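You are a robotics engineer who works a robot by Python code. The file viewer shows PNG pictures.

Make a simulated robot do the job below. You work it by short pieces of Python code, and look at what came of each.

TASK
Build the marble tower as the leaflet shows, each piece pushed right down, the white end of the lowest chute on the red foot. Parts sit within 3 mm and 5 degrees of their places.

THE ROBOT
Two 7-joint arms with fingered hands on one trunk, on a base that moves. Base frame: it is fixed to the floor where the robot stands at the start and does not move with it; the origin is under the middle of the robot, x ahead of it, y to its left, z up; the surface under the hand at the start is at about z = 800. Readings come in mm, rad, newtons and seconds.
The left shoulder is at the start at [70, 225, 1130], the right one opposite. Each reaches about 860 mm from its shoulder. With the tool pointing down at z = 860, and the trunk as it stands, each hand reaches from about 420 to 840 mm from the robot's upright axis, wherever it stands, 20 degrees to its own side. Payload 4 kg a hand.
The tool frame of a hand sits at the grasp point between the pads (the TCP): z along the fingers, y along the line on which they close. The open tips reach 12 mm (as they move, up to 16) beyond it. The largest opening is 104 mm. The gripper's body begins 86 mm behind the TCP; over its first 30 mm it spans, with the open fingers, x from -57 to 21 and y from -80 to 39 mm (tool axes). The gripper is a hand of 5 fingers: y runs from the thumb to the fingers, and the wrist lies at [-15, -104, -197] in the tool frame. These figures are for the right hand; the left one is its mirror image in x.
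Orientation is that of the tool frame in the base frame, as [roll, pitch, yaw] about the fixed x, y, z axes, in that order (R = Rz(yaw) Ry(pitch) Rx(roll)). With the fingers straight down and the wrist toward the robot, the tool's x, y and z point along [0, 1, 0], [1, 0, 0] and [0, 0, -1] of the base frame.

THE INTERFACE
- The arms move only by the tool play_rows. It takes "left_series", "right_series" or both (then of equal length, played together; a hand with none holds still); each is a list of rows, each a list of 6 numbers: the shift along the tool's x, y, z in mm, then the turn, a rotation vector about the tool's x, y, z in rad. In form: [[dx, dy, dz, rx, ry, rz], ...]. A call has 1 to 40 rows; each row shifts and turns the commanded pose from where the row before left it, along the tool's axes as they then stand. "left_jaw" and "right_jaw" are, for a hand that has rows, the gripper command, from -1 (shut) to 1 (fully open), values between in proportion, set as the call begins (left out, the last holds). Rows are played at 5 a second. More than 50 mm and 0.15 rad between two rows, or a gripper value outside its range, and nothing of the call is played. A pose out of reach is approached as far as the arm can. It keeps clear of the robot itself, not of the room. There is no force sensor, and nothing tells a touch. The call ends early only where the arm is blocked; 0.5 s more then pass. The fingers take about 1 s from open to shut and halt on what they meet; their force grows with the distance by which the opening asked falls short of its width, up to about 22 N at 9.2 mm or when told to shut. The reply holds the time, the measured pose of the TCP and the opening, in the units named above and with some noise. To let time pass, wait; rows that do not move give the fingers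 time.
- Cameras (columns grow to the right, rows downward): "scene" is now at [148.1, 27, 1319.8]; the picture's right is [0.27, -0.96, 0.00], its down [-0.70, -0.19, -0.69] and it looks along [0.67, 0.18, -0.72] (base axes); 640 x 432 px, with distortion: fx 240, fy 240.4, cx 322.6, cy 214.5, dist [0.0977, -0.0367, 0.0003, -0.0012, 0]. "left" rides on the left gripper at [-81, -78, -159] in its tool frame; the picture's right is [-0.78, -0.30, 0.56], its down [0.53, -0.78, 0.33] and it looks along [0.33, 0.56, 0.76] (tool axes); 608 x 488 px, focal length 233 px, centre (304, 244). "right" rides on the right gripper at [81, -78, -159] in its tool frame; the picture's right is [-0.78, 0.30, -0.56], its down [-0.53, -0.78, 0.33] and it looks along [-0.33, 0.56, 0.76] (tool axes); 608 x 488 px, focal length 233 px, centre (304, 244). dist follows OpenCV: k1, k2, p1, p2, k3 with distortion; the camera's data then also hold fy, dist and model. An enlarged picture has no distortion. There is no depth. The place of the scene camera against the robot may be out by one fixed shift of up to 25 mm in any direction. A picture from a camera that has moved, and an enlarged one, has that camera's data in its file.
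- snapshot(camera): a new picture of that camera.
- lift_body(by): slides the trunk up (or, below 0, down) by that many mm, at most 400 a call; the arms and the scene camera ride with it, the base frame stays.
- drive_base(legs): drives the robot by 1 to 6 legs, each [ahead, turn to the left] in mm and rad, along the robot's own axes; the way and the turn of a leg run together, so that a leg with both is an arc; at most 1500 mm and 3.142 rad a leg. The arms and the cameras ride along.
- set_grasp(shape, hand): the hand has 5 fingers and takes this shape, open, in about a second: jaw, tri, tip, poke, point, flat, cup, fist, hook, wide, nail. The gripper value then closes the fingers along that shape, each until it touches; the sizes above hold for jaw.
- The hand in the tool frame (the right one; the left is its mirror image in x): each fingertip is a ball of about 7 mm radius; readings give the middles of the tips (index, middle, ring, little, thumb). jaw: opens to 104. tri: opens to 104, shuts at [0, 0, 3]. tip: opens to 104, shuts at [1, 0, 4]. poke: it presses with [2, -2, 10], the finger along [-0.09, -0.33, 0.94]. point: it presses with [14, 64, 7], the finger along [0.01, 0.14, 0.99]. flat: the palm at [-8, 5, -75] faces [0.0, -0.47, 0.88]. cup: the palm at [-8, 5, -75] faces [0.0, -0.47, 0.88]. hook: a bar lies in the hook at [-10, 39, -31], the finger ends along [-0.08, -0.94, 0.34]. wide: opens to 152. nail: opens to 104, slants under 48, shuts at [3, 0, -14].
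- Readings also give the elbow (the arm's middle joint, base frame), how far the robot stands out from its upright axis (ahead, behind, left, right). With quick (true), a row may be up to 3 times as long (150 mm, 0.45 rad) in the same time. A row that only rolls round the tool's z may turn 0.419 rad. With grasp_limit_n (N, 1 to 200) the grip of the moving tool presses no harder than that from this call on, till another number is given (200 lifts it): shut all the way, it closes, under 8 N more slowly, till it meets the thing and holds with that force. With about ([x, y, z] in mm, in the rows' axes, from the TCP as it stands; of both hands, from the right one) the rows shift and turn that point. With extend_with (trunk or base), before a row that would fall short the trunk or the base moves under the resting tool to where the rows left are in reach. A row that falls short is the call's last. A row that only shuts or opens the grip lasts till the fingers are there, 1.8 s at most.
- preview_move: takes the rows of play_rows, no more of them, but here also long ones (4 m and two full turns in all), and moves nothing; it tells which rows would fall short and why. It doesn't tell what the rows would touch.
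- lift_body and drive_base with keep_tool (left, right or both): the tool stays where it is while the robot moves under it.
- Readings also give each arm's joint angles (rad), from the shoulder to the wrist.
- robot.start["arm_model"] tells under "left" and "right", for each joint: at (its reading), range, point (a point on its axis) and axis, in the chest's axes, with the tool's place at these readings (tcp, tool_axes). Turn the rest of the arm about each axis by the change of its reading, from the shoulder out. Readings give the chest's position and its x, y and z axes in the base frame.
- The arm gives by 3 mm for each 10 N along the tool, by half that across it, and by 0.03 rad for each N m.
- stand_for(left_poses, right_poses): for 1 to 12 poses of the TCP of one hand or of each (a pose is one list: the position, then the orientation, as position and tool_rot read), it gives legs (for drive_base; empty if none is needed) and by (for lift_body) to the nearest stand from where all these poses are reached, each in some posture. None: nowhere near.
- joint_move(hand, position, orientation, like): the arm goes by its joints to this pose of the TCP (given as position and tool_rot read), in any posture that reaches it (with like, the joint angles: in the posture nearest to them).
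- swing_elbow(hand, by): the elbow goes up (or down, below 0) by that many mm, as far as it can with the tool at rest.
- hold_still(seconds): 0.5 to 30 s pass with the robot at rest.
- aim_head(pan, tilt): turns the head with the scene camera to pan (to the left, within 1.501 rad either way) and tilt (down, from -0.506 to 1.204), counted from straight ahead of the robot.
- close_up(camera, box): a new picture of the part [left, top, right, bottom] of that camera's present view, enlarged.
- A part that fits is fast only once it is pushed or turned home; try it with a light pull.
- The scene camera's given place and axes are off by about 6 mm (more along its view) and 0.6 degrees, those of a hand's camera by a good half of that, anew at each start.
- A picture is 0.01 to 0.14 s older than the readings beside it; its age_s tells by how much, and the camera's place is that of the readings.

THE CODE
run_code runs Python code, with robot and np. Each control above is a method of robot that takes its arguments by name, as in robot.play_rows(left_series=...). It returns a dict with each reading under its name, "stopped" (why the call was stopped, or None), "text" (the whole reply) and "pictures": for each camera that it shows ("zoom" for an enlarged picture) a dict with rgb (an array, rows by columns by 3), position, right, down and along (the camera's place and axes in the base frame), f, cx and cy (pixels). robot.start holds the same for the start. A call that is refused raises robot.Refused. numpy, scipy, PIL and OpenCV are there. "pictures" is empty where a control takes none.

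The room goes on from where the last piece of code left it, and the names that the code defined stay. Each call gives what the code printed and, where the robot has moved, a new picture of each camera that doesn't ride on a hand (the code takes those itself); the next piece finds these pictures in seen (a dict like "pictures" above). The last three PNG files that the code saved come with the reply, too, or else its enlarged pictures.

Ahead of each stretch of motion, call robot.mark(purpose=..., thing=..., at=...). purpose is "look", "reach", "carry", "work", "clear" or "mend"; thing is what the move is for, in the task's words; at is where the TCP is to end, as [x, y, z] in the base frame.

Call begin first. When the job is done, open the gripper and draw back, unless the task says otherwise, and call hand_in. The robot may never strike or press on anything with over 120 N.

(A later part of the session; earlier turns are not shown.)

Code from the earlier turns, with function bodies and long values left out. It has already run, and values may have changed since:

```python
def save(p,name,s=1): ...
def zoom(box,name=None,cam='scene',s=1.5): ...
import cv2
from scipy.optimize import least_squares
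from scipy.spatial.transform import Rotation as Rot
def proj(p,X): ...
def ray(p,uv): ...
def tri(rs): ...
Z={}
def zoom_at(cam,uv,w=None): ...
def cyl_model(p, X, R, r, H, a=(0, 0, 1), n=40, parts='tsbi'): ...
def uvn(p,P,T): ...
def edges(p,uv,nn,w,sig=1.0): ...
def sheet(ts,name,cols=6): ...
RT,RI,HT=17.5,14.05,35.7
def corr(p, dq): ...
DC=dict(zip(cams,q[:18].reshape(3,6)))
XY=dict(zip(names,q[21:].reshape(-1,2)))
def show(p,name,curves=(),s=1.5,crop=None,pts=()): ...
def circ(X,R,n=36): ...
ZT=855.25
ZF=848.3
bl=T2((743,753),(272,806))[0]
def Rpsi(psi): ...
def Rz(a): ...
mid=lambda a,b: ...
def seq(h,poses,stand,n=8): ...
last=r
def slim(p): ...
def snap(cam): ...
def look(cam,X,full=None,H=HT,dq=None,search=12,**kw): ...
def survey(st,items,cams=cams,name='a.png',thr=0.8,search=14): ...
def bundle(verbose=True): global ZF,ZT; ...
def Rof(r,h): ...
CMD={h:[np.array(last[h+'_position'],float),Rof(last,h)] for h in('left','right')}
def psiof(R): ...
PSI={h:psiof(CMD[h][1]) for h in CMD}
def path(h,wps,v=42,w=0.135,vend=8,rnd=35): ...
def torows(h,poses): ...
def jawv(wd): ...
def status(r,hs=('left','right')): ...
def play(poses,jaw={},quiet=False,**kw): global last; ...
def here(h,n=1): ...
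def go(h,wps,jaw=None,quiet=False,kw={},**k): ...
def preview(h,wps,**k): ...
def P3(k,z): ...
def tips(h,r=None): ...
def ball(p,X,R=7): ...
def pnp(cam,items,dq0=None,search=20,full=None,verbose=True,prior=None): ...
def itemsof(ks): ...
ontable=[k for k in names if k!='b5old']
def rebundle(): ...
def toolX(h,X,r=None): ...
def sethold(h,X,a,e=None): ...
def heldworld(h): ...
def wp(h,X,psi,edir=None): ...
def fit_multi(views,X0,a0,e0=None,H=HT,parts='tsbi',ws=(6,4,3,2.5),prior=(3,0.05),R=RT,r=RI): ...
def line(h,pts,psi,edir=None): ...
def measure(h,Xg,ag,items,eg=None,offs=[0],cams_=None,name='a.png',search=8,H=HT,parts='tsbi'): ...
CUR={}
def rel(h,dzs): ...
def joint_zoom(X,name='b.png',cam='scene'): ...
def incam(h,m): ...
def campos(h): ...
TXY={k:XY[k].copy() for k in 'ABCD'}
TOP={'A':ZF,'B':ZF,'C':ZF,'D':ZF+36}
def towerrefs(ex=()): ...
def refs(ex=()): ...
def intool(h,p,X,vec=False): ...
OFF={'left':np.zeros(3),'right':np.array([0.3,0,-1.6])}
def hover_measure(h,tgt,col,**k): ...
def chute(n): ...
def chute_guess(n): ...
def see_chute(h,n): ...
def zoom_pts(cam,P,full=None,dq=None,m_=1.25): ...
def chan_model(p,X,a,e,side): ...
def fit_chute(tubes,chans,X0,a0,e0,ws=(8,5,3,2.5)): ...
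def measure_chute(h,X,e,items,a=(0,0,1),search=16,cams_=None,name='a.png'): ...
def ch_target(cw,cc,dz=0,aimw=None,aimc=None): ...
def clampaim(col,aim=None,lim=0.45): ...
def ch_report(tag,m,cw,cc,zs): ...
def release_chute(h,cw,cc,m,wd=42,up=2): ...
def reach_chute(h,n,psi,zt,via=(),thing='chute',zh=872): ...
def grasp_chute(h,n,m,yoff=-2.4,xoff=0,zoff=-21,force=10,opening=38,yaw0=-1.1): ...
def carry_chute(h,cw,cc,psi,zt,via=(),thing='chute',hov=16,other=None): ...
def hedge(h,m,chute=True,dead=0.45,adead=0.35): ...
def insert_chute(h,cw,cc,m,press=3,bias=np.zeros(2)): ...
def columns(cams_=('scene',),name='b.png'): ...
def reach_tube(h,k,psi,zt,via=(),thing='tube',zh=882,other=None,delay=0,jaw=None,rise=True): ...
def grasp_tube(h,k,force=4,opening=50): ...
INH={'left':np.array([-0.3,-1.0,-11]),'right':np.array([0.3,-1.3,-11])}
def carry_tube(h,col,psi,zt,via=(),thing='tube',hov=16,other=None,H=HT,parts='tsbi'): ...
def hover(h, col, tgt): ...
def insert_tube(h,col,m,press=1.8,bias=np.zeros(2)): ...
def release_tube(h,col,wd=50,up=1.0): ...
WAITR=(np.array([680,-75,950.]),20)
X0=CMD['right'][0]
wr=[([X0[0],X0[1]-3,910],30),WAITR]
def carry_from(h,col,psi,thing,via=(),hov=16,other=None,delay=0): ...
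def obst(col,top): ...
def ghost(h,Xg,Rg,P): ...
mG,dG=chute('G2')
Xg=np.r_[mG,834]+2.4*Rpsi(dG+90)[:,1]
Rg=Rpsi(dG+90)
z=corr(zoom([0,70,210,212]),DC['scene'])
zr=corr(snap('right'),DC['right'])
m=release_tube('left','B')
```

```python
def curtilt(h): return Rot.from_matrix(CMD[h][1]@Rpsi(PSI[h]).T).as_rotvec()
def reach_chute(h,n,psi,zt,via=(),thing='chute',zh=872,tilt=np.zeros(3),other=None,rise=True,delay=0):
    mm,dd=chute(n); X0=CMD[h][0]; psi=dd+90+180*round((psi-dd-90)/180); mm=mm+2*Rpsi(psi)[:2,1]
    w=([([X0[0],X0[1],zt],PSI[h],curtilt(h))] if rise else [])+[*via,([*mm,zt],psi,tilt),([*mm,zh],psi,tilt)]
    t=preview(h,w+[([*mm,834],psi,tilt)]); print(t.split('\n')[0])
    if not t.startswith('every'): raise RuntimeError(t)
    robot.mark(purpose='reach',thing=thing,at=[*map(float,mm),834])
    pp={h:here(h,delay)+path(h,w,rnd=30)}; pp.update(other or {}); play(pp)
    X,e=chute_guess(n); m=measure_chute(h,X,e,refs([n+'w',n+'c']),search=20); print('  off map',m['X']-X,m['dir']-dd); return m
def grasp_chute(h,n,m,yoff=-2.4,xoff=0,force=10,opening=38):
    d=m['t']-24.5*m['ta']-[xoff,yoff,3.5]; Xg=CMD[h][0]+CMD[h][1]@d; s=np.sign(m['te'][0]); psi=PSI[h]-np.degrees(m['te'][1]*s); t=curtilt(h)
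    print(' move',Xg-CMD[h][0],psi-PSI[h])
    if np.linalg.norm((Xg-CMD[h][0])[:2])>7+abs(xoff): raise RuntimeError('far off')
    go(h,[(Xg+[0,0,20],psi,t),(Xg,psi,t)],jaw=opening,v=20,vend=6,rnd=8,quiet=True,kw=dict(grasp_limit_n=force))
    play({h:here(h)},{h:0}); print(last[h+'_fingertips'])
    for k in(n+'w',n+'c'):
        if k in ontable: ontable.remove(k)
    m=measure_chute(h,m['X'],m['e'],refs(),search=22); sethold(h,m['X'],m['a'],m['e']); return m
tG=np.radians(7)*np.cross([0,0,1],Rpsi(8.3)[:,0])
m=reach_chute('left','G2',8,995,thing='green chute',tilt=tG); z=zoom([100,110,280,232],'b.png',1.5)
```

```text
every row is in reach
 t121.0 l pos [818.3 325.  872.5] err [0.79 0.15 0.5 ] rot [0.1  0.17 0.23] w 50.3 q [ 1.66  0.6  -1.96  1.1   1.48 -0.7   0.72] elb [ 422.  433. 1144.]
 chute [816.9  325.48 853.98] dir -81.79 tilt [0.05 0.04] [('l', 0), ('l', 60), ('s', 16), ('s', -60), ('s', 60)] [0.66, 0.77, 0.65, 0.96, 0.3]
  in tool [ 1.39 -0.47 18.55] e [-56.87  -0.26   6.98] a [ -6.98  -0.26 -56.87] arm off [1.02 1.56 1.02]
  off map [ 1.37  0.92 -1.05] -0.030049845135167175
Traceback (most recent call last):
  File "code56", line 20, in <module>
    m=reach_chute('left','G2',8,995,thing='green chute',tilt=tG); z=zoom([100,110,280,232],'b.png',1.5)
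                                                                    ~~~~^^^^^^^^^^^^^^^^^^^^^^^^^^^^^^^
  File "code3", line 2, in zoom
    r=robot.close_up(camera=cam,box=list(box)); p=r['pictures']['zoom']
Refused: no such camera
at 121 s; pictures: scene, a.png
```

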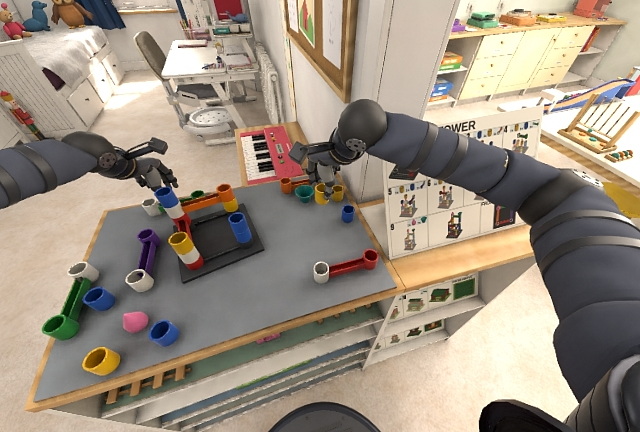

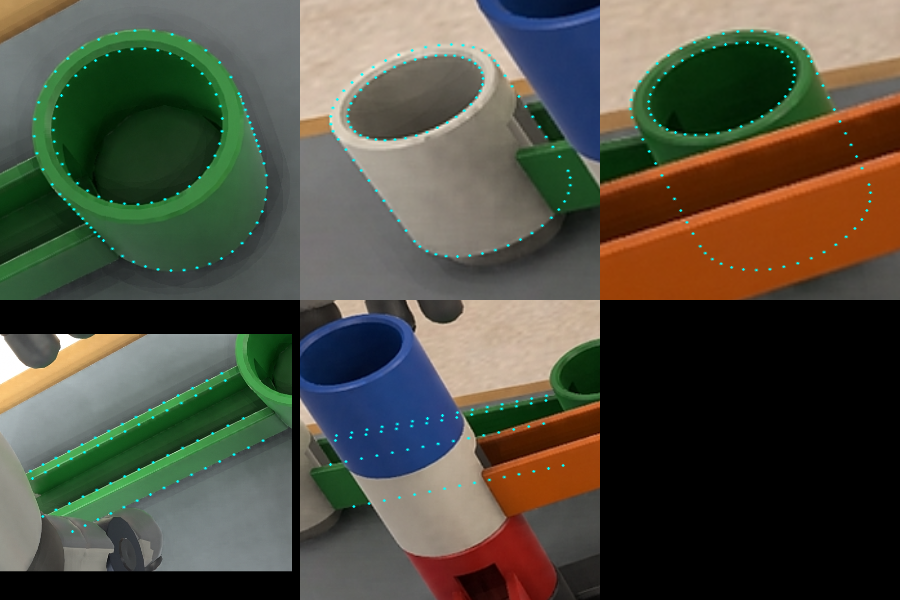

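```python
m=grasp_chute('left','G2',m)
def carry_chute(h,cw,cc,psi,zt,via=(),thing='chute',hov=16,other=None):
    tgt,ed=ch_target(cw,cc,hov,clampaim(cw,lim=.8),clampaim(cc,lim=.8)); X,ps,t=wp(h,tgt,psi,ed); X0=CMD[h][0]
    w=[([X0[0],X0[1],zt],PSI[h],curtilt(h)),*via,([X[0],X[1],max(zt,X[2]+28)],ps,t),(X,ps,t)]
    tx=preview(h,w+[(X-[0,0,22],ps,t)]); print(tx.split('\n')[0],ps)
    if not tx.startswith('every'): raise RuntimeError(tx)
    robot.mark(purpose='carry',thing=thing,at=[float(X[0]),float(X[1]),float(X[2]-hov)])
    pp={h:path(h,w,rnd=25)}; pp.update(other or {}); play(pp)
    Xh,ah,eh=heldworld(h); m=measure_chute(h,Xh,eh,refs([cw,cc]),a=ah,search=36)
    m=measure_chute(h,m['X'],m['e'],refs([cw,cc]),a=m['a']); ch_report('hover',m,cw,cc,TOP[cw]+36); return m
m=carry_chute('left','C','D',-70,1015,thing='green chute')
```

```text
move [  2.09  -0.15 -39.61] -0.25813077159528053
 t123.7 l pos [820.1 324.  830.7] err [ 0.5  -0.69 -1.69] rot [0.02 0.36 0.07] w 13.4 q [ 1.58  0.57 -1.98  1.04  1.47 -0.63  0.72] elb [ 425.  425. 1126.]
[[-9.5, 12.8, 4.1], [9.0, 12.5, 3.9], [24.4, -6.3, -57.8], [35.7, -7.9, -64.3], [-0.7, -16.6, 3.3]]
 chute [816.2  325.18 854.99] dir -83.54 tilt [0.61 0.13] [('l', 0), ('l', 60), ('s', 16), ('s', -60), ('s', 60)] [0.89, 0.76, 0.67, 0.56, 0.32]
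  in tool [ -2.61  -2.   -23.19] e [-56.86  -1.59   6.95] a [ -6.96   0.29 -56.88] arm off [-0.35  0.62 -0.23]
every row is in reach -68.58361872297354
 t127.7 l pos [705.  143.2 949.8] err [0.94 1.13 0.25] rot [0.05 0.05 0.1 ] w 11.6 q [ 1.58  0.53 -1.56  1.23  2.06 -1.12 -0.66] elb [ 437.  414. 1137.]
 chute [702.13 144.12 972.3 ] dir -158.72 tilt [-0.43  0.06] [('l', 4), ('l', 60), ('s', 14), ('s', 60)] [0.74, 0.69, 0.53, 0.54]
  in tool [ -3.45  -1.76 -22.42] e [-56.78  -0.27   7.67] a [ -7.67   0.54 -56.78] arm off [0.15 0.83 0.37]
 chute [702.12 144.15 972.29] dir -158.70 tilt [-0.42  0.08] [('l', 4), ('l', 60), ('s', 14), ('s', 60)] [0.77, 0.67, 0.52, 0.59]
  in tool [ -3.45  -1.79 -22.4 ] e [-56.79  -0.25   7.65] a [ -7.65   0.51 -56.78] arm off [0.15 0.83 0.37]
  hover w [-2.31  0.33 16.56] c [-1.11 -2.93 15.79]
at 128 s; pictures: scene, a.png
```

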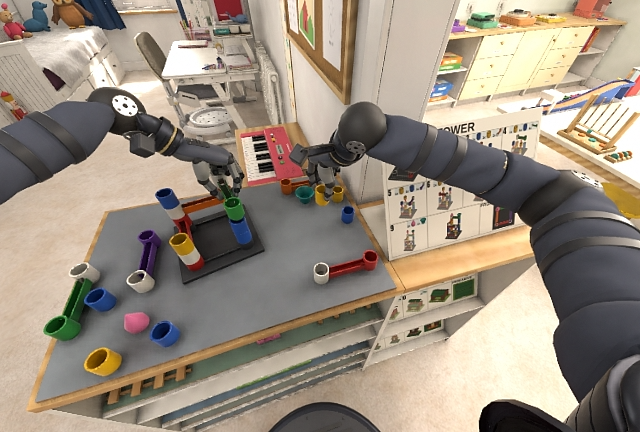

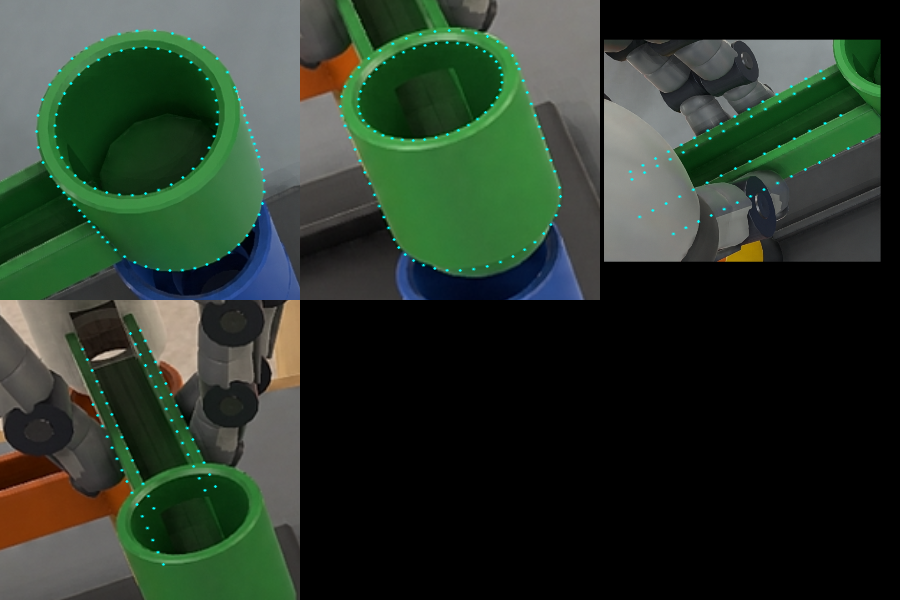

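```python
for c in('left','scene'):
    d,ob=pnp(c,refs(['C','D']),search=12,prior=np.array([.0015]*3+[1.0]*3))
    f=look(c,m['c'],dq=d,a=m['a'],free='da',search=10); print(c,f['X'],f['a']*57.3,f['inl'],m['c'])
    show(f['p'],c+'.png',[cyl_model(f['p'],f['X'],RT,RI,HT,f['a'])[0]],s=1.6)
    mm=measure_chute('left',m['X'],m['e'],refs(['C','D']),a=m['a'],cams_=[c]); ch_report(c,mm,'C','D',TOP['C']+36)
```

```text
left 4 [ 0.04 -0.12 -0.29] [ 1.26 -2.01  0.49] {'O2w': 0.4, 'y5': 0.1, 'R1w': 0.3, 'A': 0.2}
left [646.03 122.55 972.27] [-1.03 -0.04 57.29] 0.805 [646.22 122.36 971.9 ]
 chute [701.88 144.5  973.04] dir -158.48 tilt [-0.89 -0.05] [('l', 4), ('l', 60)] [0.82, 0.48]
  in tool [ -3.64  -2.2  -23.15] e [-56.72  -0.03   8.13] a [ -8.13   0.47 -56.72] arm off [0.15 0.82 0.38]
  left w [-2.64  0.9  17.82] c [-1.26 -2.8  16.05]
scene 14 [-0.3  -0.04  0.27] [ 10.63   2.2  -15.42] {'y1': 0.1, 'b1': 0.3, 'b3': 0.0, 'G1c': 0.2, 'G1w': 0.1, 'Pw': 0.2, 'Pc': 0.1, 'O2c': 0.2, 'y5': 0.1, 'b6': 0.1, 'R1w': 0.1, 'R1c': 0.1, 'A': 0.0, 'B': 0.1}
scene [645.81 122.01 972.69] [-1.21 -0.22 57.29] 0.895 [646.22 122.36 971.9 ]
 chute [701.86 143.93 973.74] dir -158.63 tilt [-1.16 -0.21] [('s', 14), ('s', 60)] [0.91, 0.61]
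  scene w [-2.61  0.17 18.84] c [-1.34 -3.22 16.42]
at 128 s; pictures: left.png, scene.png, a.png
```

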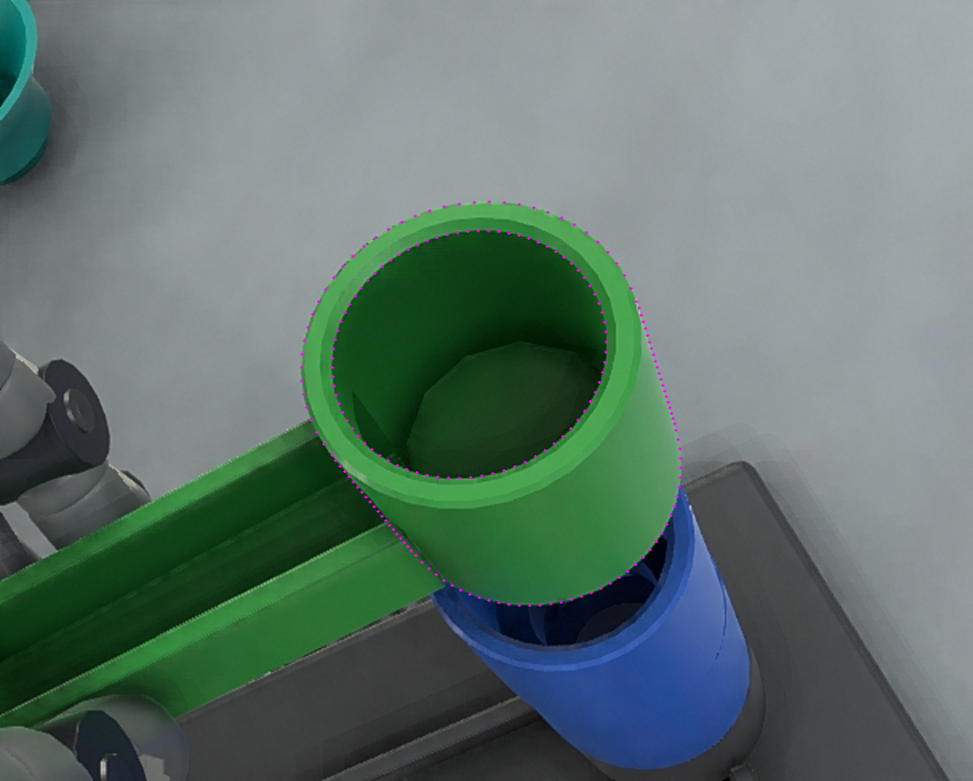

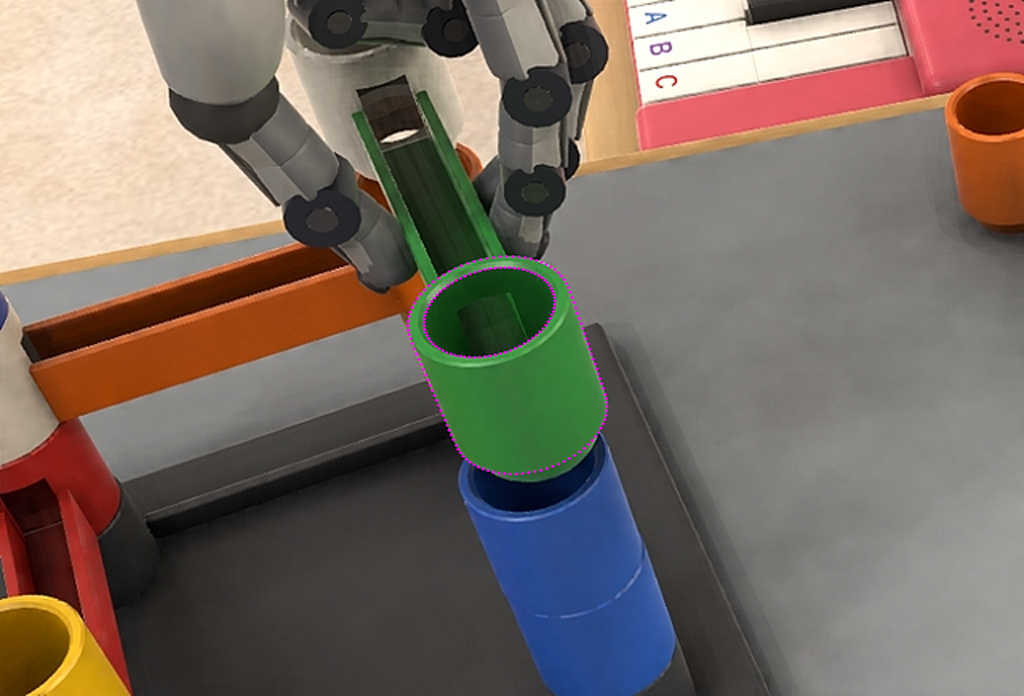

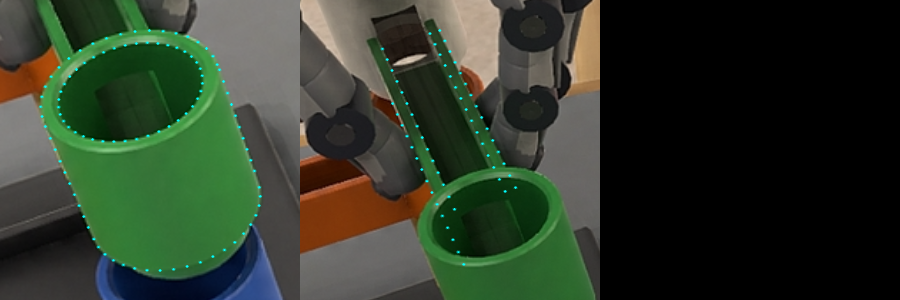

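```python
def fit_chute(tubes,chans,X0,a0,e0,ws=(8,5,3,2.5),dl0=np.zeros(3)):
    X0=np.array(X0,float); a0=np.array(a0,float); e0=np.array(e0,float); e0=e0-a0*(a0@e0); e0/=np.linalg.norm(e0)
    near=lambda p:np.linalg.norm(p['position']-X0)<290
    def un(q,p=None):
        Rq=Rot.from_rotvec(q[3:6]*0.01).as_matrix(); return X0+q[:3]+(q[6:9] if p is not None and near(p) else 0),Rq@a0,Rq@e0
    mods=[(p,(lambda X,a,e,p=p,o=o:cyl_model(p,X+o*e,RT,RI,HT,a,40)[:2]),1) for p,o in tubes]
    for p in chans:
        sd=np.sign((p['position']-X0)@np.cross(a0,e0)); k=p['f']/np.linalg.norm(p['position']-X0)
        mods.append((p,(lambda X,a,e,p=p,sd=sd:chan_model(p,X,a,e,sd)),min(1.3,k*1.3/8)))
    q=np.r_[np.zeros(6),dl0]
    for w in ws:
        E=[]
        for p,fn,k in mods:
            uv,nn=uvn(p,*fn(*un(q,p))); H_,W_=p['rgb'].shape[:2]; ed,ok,g=edges(p,uv,nn,max(2,w*k)); ok&=(uv[:,0]>3)&(uv[:,0]<W_-4)&(uv[:,1]>3)&(uv[:,1]<H_-4); E.append((p,fn,ed,nn,ok))
        fr=lambda q:[((proj(p,fn(*un(q,p))[0])-ed)*nn).sum(1)[ok] for p,fn,ed,nn,ok in E]
        q=least_squares(lambda q:np.r_[np.concatenate(fr(q)),q[:3]/3,q[3:6]/5,np.tile(q[6:9]/1.0,8)],q,loss='cauchy',f_scale=0.8).x
    X,a,e=un(q); inl=[round(float((abs(rr)<1).sum()/len(x[4])),2) for rr,x in zip(fr(q),E)]; ts=[]
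    for p,fn,_ in mods:
        uv=proj(p,fn(*un(q,p))[0]); c=(uv.max(0)+uv.min(0))/2; k=300/(np.ptp(uv,axis=0).max()*1.25); M=np.array([[k,0,150-k*c[0]],[0,k,150-k*c[1]]]); o=cv2.warpAffine(np.ascontiguousarray(p['rgb']),M,(300,300),flags=cv2.INTER_AREA)
        for x in (uv@M[:,:2].T+M[:,2])[::2]: cv2.circle(o,(int(x[0]*16),int(x[1]*16)),12,(0,255,255),-1,cv2.LINE_AA,4)
        ts.append(o)
    return dict(X=X,a=a,e=e,inl=inl,tiles=ts,dl=q[6:9])
def measure_chute(h,X,e,items,a=(0,0,1),search=16,cams_=None,name='a.png'):
    X=np.array(X,float); e=np.array(e,float); a=np.array(a,float); tubes=[]; fulls={}; sh={}; info=[]
    for c in cams_ or (h,'scene'):
        fulls[c]=full=snap(c); d,ob=pnp(c,items,full=full,search=12,verbose=False,prior=np.array([.0015]*3+[1.0]*3)); CUR[c]=d; info.append((c[0],len(ob)))
        if c=='scene' and len(ob)>3: DC[c]=d
        for o in(-60,60):
            f=look(c,X+o*e,full,dq=d,a=a,search=search,free='' if c=='scene' else 'da')
            if f is not None and f['inl']>0.5:
                tubes.append((f['p'],o)); info.append((c[0],o))
                if c!='scene' and f['inl']>0.7: a=f['a']; e=e-a*(a@e); e/=np.linalg.norm(e)
                if o not in sh: sh[o]=f['X']
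    if len(sh)==2: X=(sh[60]+sh[-60])/2; e2=sh[60]-sh[-60]; e2[2]=e[2]*120; e=e2/np.linalg.norm(e2)
    elif len(sh)==1: o=list(sh)[0]; X=sh[o]-o*e
    chans=[zoom_pts(c,chan_model(None,X,a,e,1)[0],fulls[c]) for c in fulls]
    m=fit_chute(tubes,chans,X,a,e); m=fit_chute(tubes,chans,m['X'],m['a'],m['e'],ws=(5,3,2.5),dl0=m['dl']); sheet(m['tiles'],name,3)
    p=corr(fulls[h],CUR[h]) if h in fulls else None
    m['dir']=np.degrees(np.arctan2(m['e'][1],m['e'][0])); m['w']=m['X']-60*m['e']; m['c']=m['X']+60*m['e']
    print(' chute',m['X'],'dir %.2f'%m['dir'],'tilt',m['a'][:2]*57.3,info,m['inl'],'dl',m['dl'])
    if p is not None:
        m['t']=intool(h,p,m['X']+m['dl']); m['te']=intool(h,p,m['e'],True); m['ta']=intool(h,p,m['a'],True)
    return m
m=measure_chute('left',[701.9,144.2,973.3],mm['e'],refs(['C','D']),a=mm['a']); ch_report('hover',m,'C','D',TOP['C']+36)
def insert_chute(h,cw,cc,m,press=2.2,bias=np.zeros(2)):
    zs=TOP[cw]+36; T,ed=ch_target(cw,cc,0,clampaim(cw,XY[cw]+bias,.8),clampaim(cc,XY[cc]+bias,.8)); z0=m['X'][2]-zs
    hedge(h,m); ln=lambda dzs: line(h,[T+[0,0,dz] for dz in dzs],PSI[h],ed)
    play({h:ln(((z0+13)/2,12,10.5))},quiet=True)
    Xh,ah,eh=heldworld(h); m=measure_chute(h,Xh,eh,refs([cw,cc])); ch_report('at 10.5',m,cw,cc,zs); hedge(h,m)
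    if np.linalg.norm((m['X']-T)[:2])>2.5: raise RuntimeError('off')
    play({h:ln((9,6.5,4,2.2))},quiet=True)
    Xh,ah,eh=heldworld(h); m=measure_chute(h,Xh,eh,refs([cw,cc])); ch_report('at 2.2',m,cw,cc,zs)
    if max(m['w'][2]-zs,m['c'][2]-zs)>4.5: raise RuntimeError('not sliding in')
    hedge(h,m,adead=0.8)
    play({h:ln((0.7,-press))},quiet=True)
    m=measure_chute(h,T,eh,refs([cw,cc])); ch_report('pressed',m,cw,cc,zs)
    if max(abs(m['w'][2]-zs),abs(m['c'][2]-zs))>1.2: raise RuntimeError('not seated')
    return m
assert min(m['inl'][:2])>0.75
robot.mark(purpose='work',thing='green chute',at=[703,145,933])
m=insert_chute('left','C','D',m)
```

```text
chute [702.14 144.06 973.09] dir -158.58 tilt [-0.78 -0.03] [('l', 4), ('l', 60), ('s', 14), ('s', 60)] [0.86, 0.9, 0.5, 0.62] dl [-0.2   0.32 -0.24]
  hover w [-2.34  0.36 17.75] c [-1.04 -3.14 16.21]
 chute [703.06 144.55 967.07] dir -160.02 tilt [-0.39 -0.16] [('l', 5), ('l', 60), ('s', 14), ('s', 60)] [0.84, 0.93, 0.47, 0.65] dl [-0.11  0.25 -0.1 ]
  at 10.5 w [-0.88 -0.57 11.4 ] c [-0.66 -1.24 10.52]
 chute [703.8  144.78 958.53] dir -159.64 tilt [0.14 0.24] [('l', 5), ('l', 60), ('s', 14), ('s', 60)] [0.84, 0.97, 0.48, 0.63] dl [ 0.05  0.19 -0.07]
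  at 2.2 w [-0.28  0.04  2.2 ] c [ 0.22 -1.38  2.64]
 chute [703.3  145.79 955.74] dir -160.14 tilt [0.07 0.19] [('l', 5), ('l', 60), ('s', 14), ('s', 60)] [0.84, 0.98, 0.53, 0.59] dl [-0.08 -0.   -0.13]
  pressed w [-0.6   0.56 -0.51] c [-0.46  0.12 -0.23]
at 131 s; pictures: scene, a.png
```

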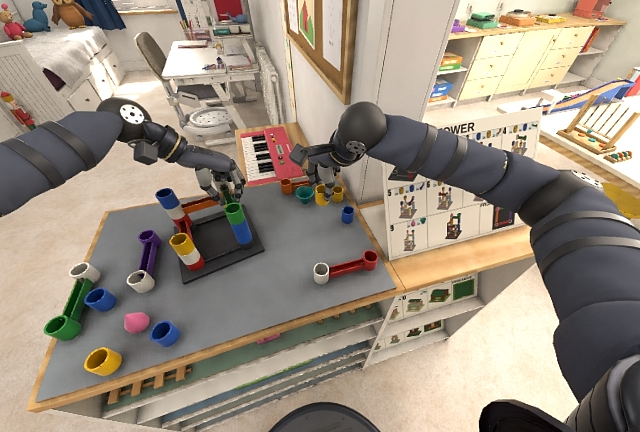

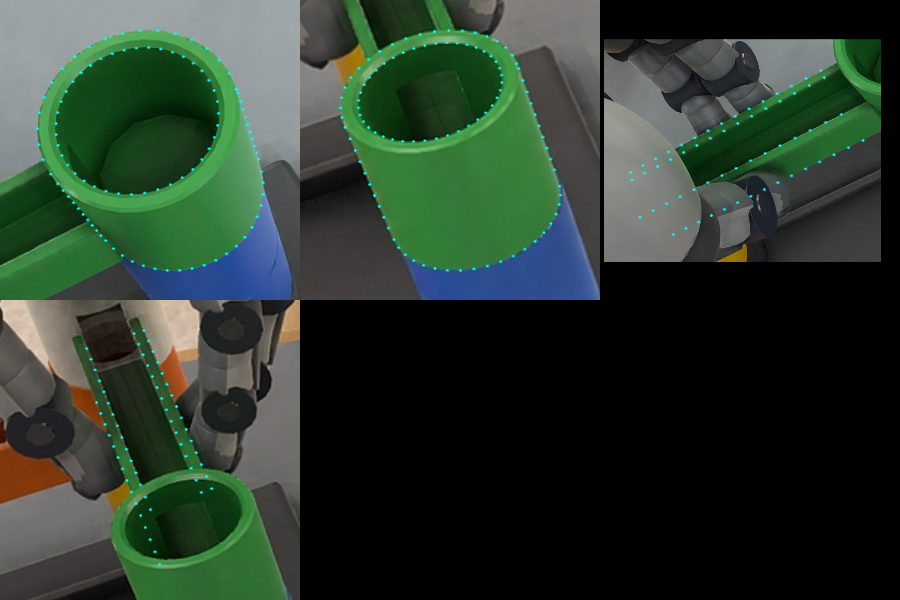

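```python
def release_chute(h,cw,cc,m,wd=44,up=1.2):
    zs=TOP[cw]+36
    play({h:rel(h,[0,up,up])},{h:wd},quiet=True)
    m=measure_chute(h,m['X'],m['e'],refs([cw,cc])); ch_report('released',m,cw,cc,zs)
    TOP[cw]=TOP[cc]=zs; TXY[cw]=m['w'][:2]; TXY[cc]=m['c'][:2]; return m
robot.mark(purpose='clear',thing='green chute',at=[703,145,1005])
m=release_chute('left','C','D',m)
X0=CMD['left'][0]
reach_tube('left','y1',-55,950,via=[([X0[0],X0[1],1010],PSI['left'],curtilt('left')),([560,245,1005],-62)],thing='yellow tube',rise=False)
d,_=pnp('scene',refs(),search=8,verbose=False); CUR['scene']=DC['scene']=d; columns()
f=grasp_tube('left','y1')
```

```text
chute [703.23 145.89 955.51] dir -160.15 tilt [0.03 0.16] [('l', 4), ('l', 60), ('s', 14), ('s', 60)] [0.88, 0.98, 0.54, 0.57] dl [0.04 0.17 0.  ]
  released w [-0.67  0.65 -0.69] c [-0.54  0.24 -0.51]
every row is in reach
 t135.5 l pos [421.  343.9 881.9] err [-0.39 -0.52 -0.1 ] rot [-0.11  0.41 -0.11] w 43.8 q [ 1.52  1.73 -1.7   2.29  1.83 -0.88 -0.64] elb [  91.  561. 1124.]
   A s L2 [ 0.4  -0.44] 0.99
   B s L3 [-0.64  1.22] 0.98
   C s L3 [-0.96  0.4 ] 0.82
   D s L3 [-1.08  0.01] 0.97
 tube at [421.35 345.7  854.91] map [421.39 344.42] move [  1.74   0.17 -37.74] 0.94
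 t137.9 l pos [425.  342.2 844.8] err [ 1.87 -2.4   0.54] rot [-0.11  0.41 -0.11] w 29.8 q [ 1.45  1.68 -1.77  2.26  1.78 -0.76 -0.68] elb [ 107.  564. 1125.]
 in hand [  1.    -0.55 -12.23] [0.62 4.34] 0.85 [[-8.6, 20.4, 4.9], [8.2, 21.1, 4.1], [25.3, -7.4, -56.2], [35.8, -8.3, -62.3], [-0.7, -24.8, 3.6]]
at 138 s; pictures: scene, a.png, b.png
```

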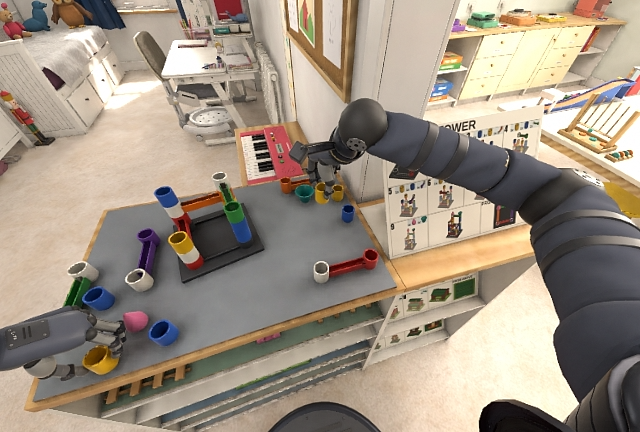

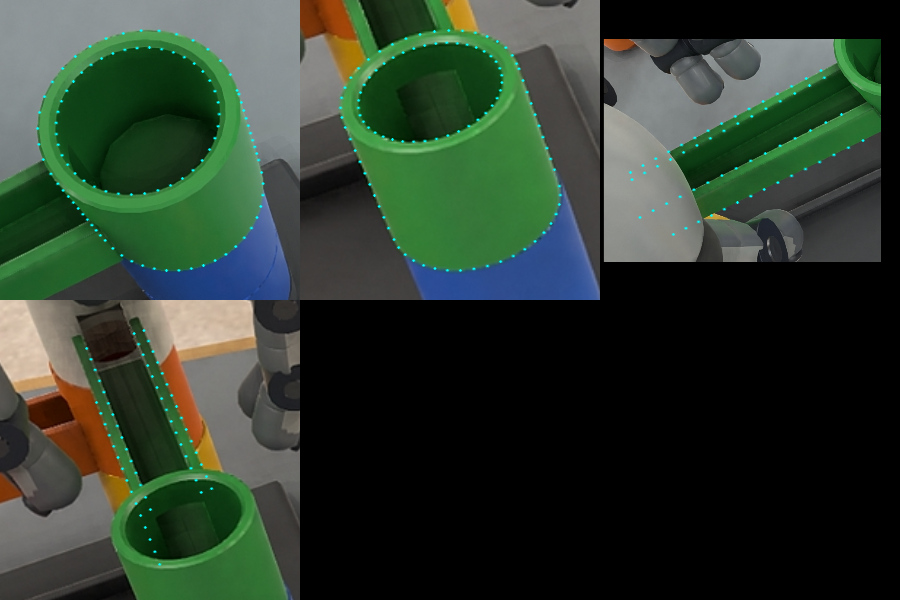

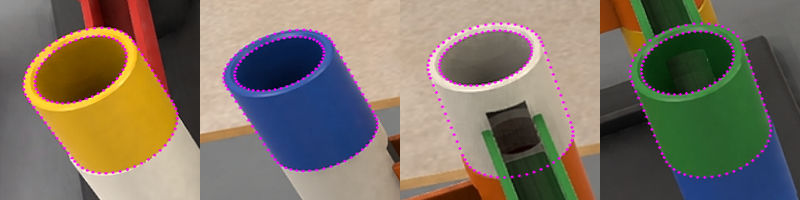

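```python
m=carry_tube('left','A',-50,960,thing='yellow tube')
assert np.linalg.norm(m['X'][:2]-XY['A'])<6 and abs(m['X'][2]-TOP['A']-52)<4
robot.mark(purpose='work',thing='yellow tube',at=[*map(float,XY['A']),944])
m=insert_tube('left','A',m,bias=0.3*CMD['left'][1][:2,1])
robot.mark(purpose='clear',thing='yellow tube',at=[*map(float,XY['A']),995])
m=release_tube('left','A'); columns()
```

```text
every row is in reach
 t140.5 l pos [607.3 236.5 959.3] err [ 0.45 -0.66 -0.43] rot [-0.11  0.42 -0.14] w 26.9 q [ 1.67  1.08 -1.64  1.93  1.72 -0.86 -0.16] elb [ 301.  533. 1147.]
 meas [606.37 238.65 970.96] tilt [0.45 2.59]  [('l', 0, 8, 0.78), ('s', 0, 12, 0.88)]
 hover off [-0.65  0.36 -1.15]
 meas [607.48 238.27 958.99] tilt [-0.38  0.27]  [('l', 0, 6, 0.78), ('s', 0, 12, 0.88)]
 at 2.2: is 2.88 [0.27 0.21]
 meas [607.08 238.51 956.17] tilt [-0.49 -0.19]  [('l', 0, 7, 0.78), ('s', 0, 12, 0.85)]
 pressed: is 0.06 [0.05 0.22]
 meas [606.79 238.8  956.13] tilt [-0.2  -0.12]  [('l', 0, 7, 0.83), ('s', 0, 12, 0.92)]
 released: is 0.02 [-0.23  0.51]
   A s L3 [-0.16  0.48] 0.92
   C s L3 [-1.04  0.33] 0.81
   D s L3 [-1.13 -0.  ] 0.98
at 145 s; pictures: scene, a.png, b.png
```

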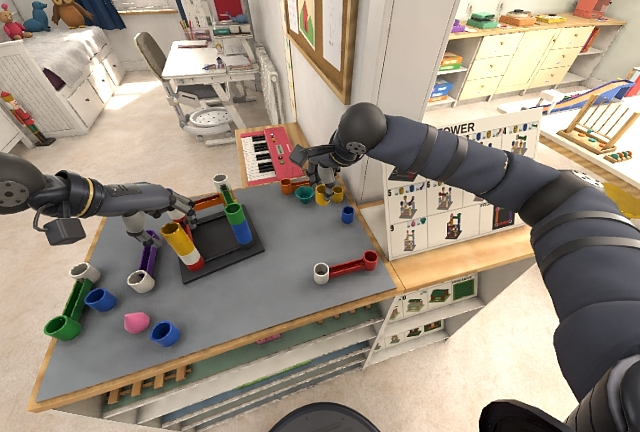

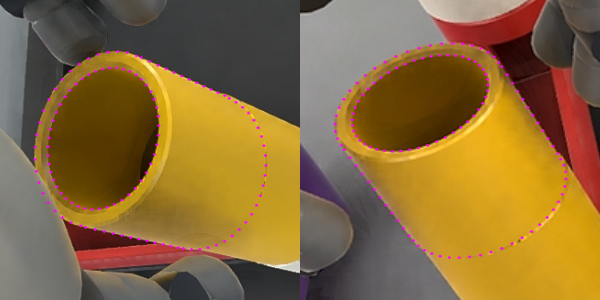

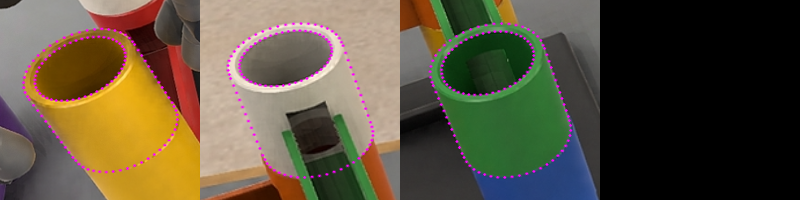

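```python
mP,dP=chute('P'); psiP=dP-90; X0=CMD['left'][0]; mm=mP+2*Rpsi(psiP)[:2,1]
wl=[([X0[0],X0[1],1000],PSI['left'],curtilt('left')),([mm[0],mm[1]+12,990],psiP),([*mm,872],psiP)]
print(preview('left',wl+[([*mm,834],psiP)]).split('\n')[0])
m=carry_from('right','C',15,'yellow tube',via=[([705,-10,1020],18)],other={'left':path('left',wl,rnd=25)},delay=1)
```

```text
every row is in reach
every row is in reach
 t147.5 r pos [764.  166.3 997. ] err [ 0.89  0.09 -1.61] rot [ 0.18 -0.44  0.02] w 28.0 q [ 1.61 -0.05 -1.38  0.99 -2.12  1.34 -2.25] elb [ 522. -143. 1143.]
 t147.5 l pos [630.4 344.2 874.8] err [-1.29 -0.15  2.8 ] rot [-0.17  0.15  0.13] w 50.5 q [ 1.47  0.98 -1.58  1.36  2.15 -1.22 -1.27] elb [ 329.  519. 1106.]
 meas [ 760.56  165.78 1005.52] tilt [0.14 0.94]  [('r', 0, 3, 0.86), ('s', 0, 13, 0.57)]
 hover off [ 0.5   0.07 -2.59]
at 148 s; pictures: scene, a.png
```

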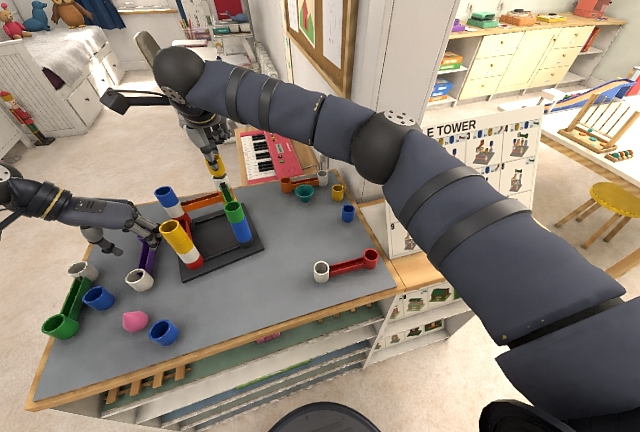

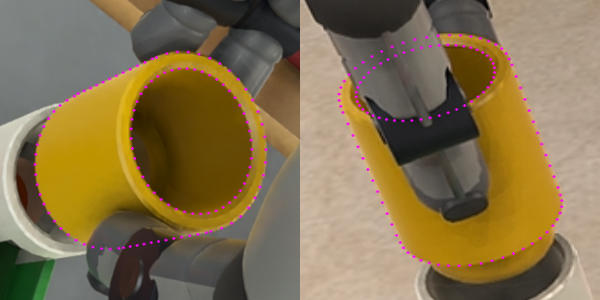

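```python
robot.mark(purpose='work',thing='yellow tube',at=[*map(float,XY['C']),981])
m=insert_tube('right','C',m,bias=0.3*CMD['right'][1][:2,1])
robot.mark(purpose='clear',thing='yellow tube',at=[*map(float,XY['C']),1030])
m=release_tube('right','C'); columns()
# funnel and the places near the wall
sc=corr(snap('scene'),CUR['scene']); pf=corr(zoom_at('scene',proj(sc,[793,-41,845])[0]),CUR['scene']); pr_=corr(Z['right','fun'],DC['right'])
def fit_circle(views,X0,R0):
    q=np.r_[X0,R0]; t=np.linspace(0,2*np.pi,80,endpoint=False); U=np.c_[np.cos(t),np.sin(t),0*t]; T=np.c_[-np.sin(t),np.cos(t),0*t]
    for w in (10,6,4,3):
        E=[]
        for p in views:
            uv,nn=uvn(p,q[:3]+q[3]*U,T); ed,ok,g=edges(p,uv,nn,w); E.append((p,ed,nn,ok))
        q=least_squares(lambda q:np.concatenate([((proj(p,q[:3]+q[3]*U)-ed)*nn).sum(1)[ok] for p,ed,nn,ok in E]),q,loss='cauchy',f_scale=.7).x
    return q
X0=tri([(ps_['position'],ray(ps_,uv)) for ps_,uv in((corr(Z['scene','fun'],np.array([*np.radians([-0.30,-0.03,0.25]),4.13,3.26,-16.33])),np.array([655,433])/2),(pr_,np.array([456,390])/1.5))])[0]; print(X0)
qf=fit_circle([pf,pr_],X0,29); print(qf); show(pf,'c.png',[circ(qf[:3],qf[3]),circ([*qf[:2],ZT-36],17.5),circ([*qf[:2],ZT-24],17.5)],s=2)
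```

```text
meas [759.35 165.1  995.46] tilt [-0.09  0.05]  [('r', 0, 3, 0.83), ('s', 0, 13, 0.57)]
 at 2.2: is 3.35 [-0.73 -0.69]
 meas [760.43 165.24 991.78] tilt [-0.19  0.06]  [('r', 0, 3, 0.85), ('s', 0, 13, 0.64)]
 pressed: is -0.33 [ 0.1  -0.38]
 meas [760.37 164.86 991.75] tilt [-0.21 -0.06]  [('r', 0, 3, 0.94), ('s', 0, 13, 0.64)]
 released: is -0.36 [ 0.04 -0.76]
   A s L3 [-0.08  0.58] 0.95
   B s L3 [-0.81  1.19] 0.98
   C s L4 [-0.28 -0.95] 0.63
   D s L3 [-0.96 -0.06] 0.97
[796.26 -40.11 849.61]
[799.33 -40.33 847.99  29.19]
at 152 s; pictures: scene, a.png, b.png, c.png
```

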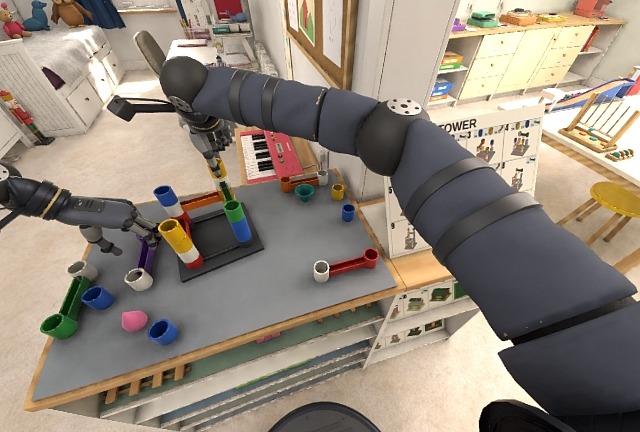

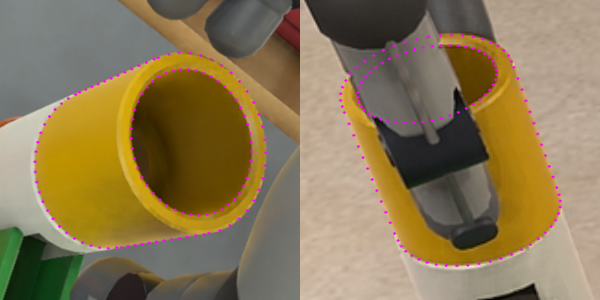

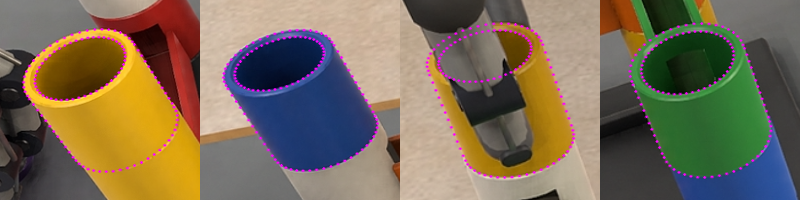

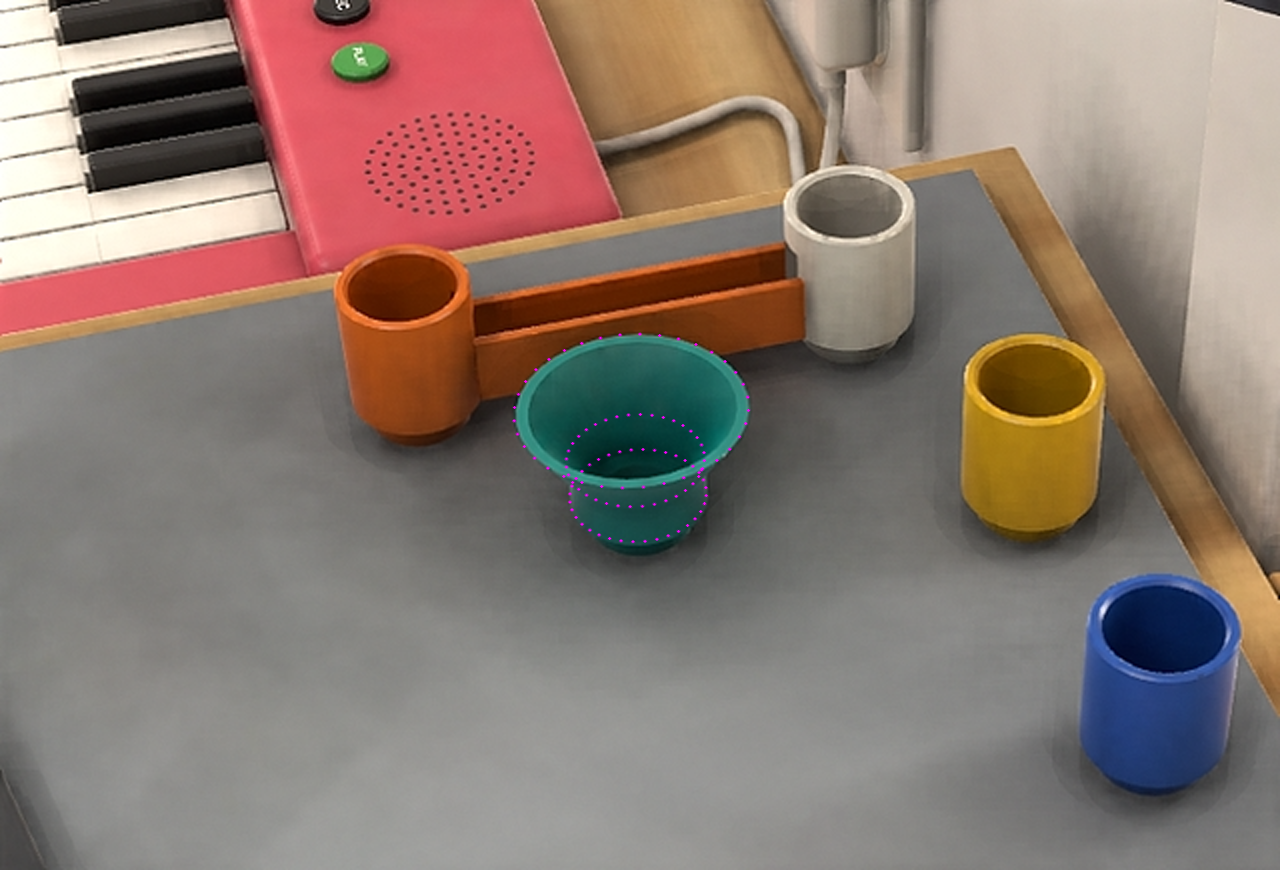

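```python
XY['fun']=qf[:2]
LEAF=np.vstack([bl+(np.array([700.6,-207.8,1067.7])-bl)*t for t in np.linspace(0,1,30)]+[np.array([700.6,-207.8,1067.7])+np.array([60,-410,1.6])*t for t in np.linspace(0,1,30)]+[[770,-200,z] for z in range(810,1400,20)]+[[850,-190,z] for z in range(810,1400,20)])
def segd(P,a,b):
    d=b-a; t=np.clip((P-a)@d/(d@d),0,1); return np.linalg.norm(P-(a+t[:,None]*d),axis=1).min()
def wrist(h,X=None,R=None):
    X,R=(CMD[h] if X is None else (X,R)); return X+R@[-15 if h=='right' else 15,-104,-197]
def armclear(h):
    e=np.array(last[h+'_elbow']); w=wrist(h); T=np.vstack([[np.r_[XY[k],z] for z in np.arange(850,TOP[k]+1,5)] for k in 'ABCD'])
    print(' forearm axis to leaflet/wall %.0f, to tower axes %.0f'%(segd(LEAF,e,w),segd(T,e,w)))
X0=CMD['right'][0]
wset=[(P3('O2c',925),15),([700,-85,925],-135),([700,-85,844],-135)]
print(preview('right',[([X0[0],X0[1],1030],15),(P3('O2c',1010),15),(P3('O2c',844),15)]+wset))
reach_tube('right','O2c',14,1000,via=[([X0[0],X0[1],1035],PSI['right'],curtilt('right')),([815,65,1030],14)],thing='orange chute',rise=False)
armclear('right'); save(snap('right'),'b.png',1.4)
```

```text
every row is in reach
right fingertips at the last pose, as now bent (base frame): [[684.0, -115.0, 839.0], [671.0, -103.0, 839.0], [688.0, -63.0, 898.0], [681.0, -54.0, 905.0], [724.0, -61.0, 840.0]]
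every row is in reach
 t154.4 r pos [849.4  13.  881.3] err [ 0.84 -0.5  -0.7 ] rot [ 0.17  0.01 -0.01] w 50.6 q [ 1.49  0.26 -1.57  1.   -2.04  0.99 -2.41] elb [ 528. -245. 1103.]
 forearm axis to leaflet/wall 97, to tower axes 212
at 154 s; pictures: scene, b.png
```

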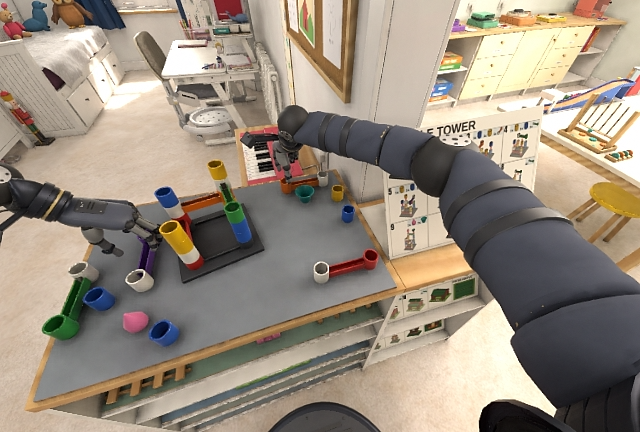

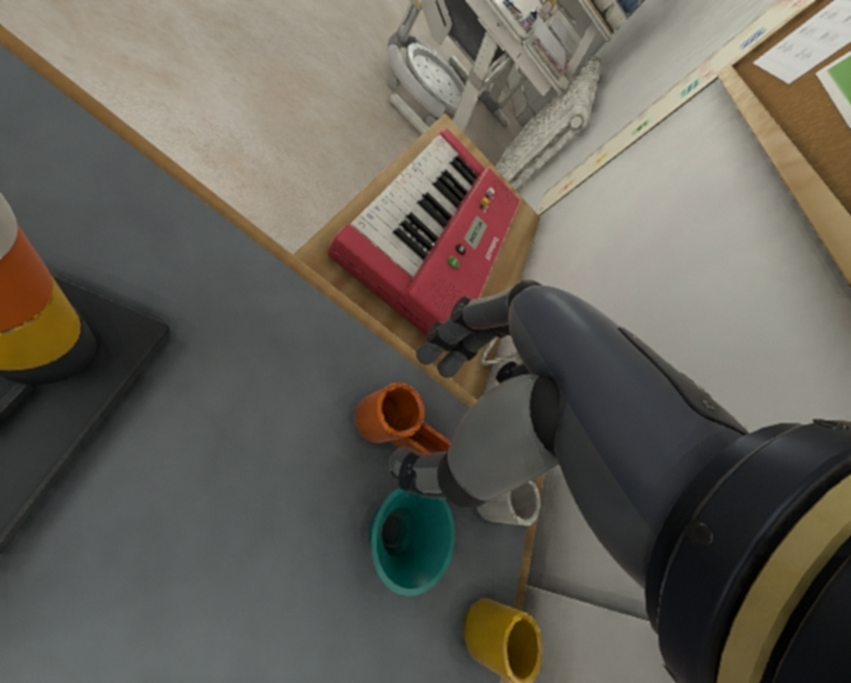

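```python
INH['right']=np.array([0.6,-2.2,-12])
f=grasp_tube('right','O2c',force=200,opening=48); ontable.remove('O2w')
robot.mark(purpose='carry',thing='orange chute',at=[700,-85,844])
X0=CMD['right'][0]; go('right',[(X0+[0,0,55],PSI['right'])],v=25)
Xc,ac,_=heldworld('right'); _,e=chute_guess('O2'); e=e-ac*(ac@e); e/=np.linalg.norm(e)
m=measure_chute('right',Xc+OFF['right']-60*e,e,refs(),a=ac,search=36); print('w',m['w'],'c',m['c'],last['right_width'])
z=zoom([260,140,366,212],'b.png')
```

```text
tube at [848.84  14.43 856.24] map [848.56  13.5 ] move [  2.19   1.64 -36.54] 0.99
 t157.8 r pos [851.1  14.7 844.7] err [ 0.35 -0.44 -0.76] rot [0.17 0.01 0.11] w 25.7 q [ 1.43  0.24 -1.59  0.95 -2.07  0.93 -2.4 ] elb [ 529. -239. 1082.]
 in hand [ -0.01  -3.51 -12.3 ] [ 0.31 -0.68] 0.84 [[8.6, 17.9, 4.1], [-9.0, 18.9, 4.9], [-25.0, -7.1, -59.9], [-36.2, -8.3, -66.2], [0.3, -23.2, 2.9]]
 t159.2 r pos [852.1  14.5 899.8] err [ 1.35 -0.64 -0.66] rot [ 0.17  0.01 -0.01] w 23.9 q [ 1.51  0.25 -1.56  0.98 -2.01  1.01 -2.43] elb [ 532. -243. 1110.]
 chute [854.6  -48.3  907.01] dir 96.17 tilt [ 0.4  -3.42] [('r', 1), ('r', -60), ('r', 60), ('s', 12), ('s', -60)] [0.78, 0.84, 0.84, 0.13, 0.82] dl [0.34 0.7  0.49]
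w [ 861.04 -107.84  903.41] c [848.16  11.25 910.62] 23.9
at 159 s; pictures: scene, a.png, b.png
```

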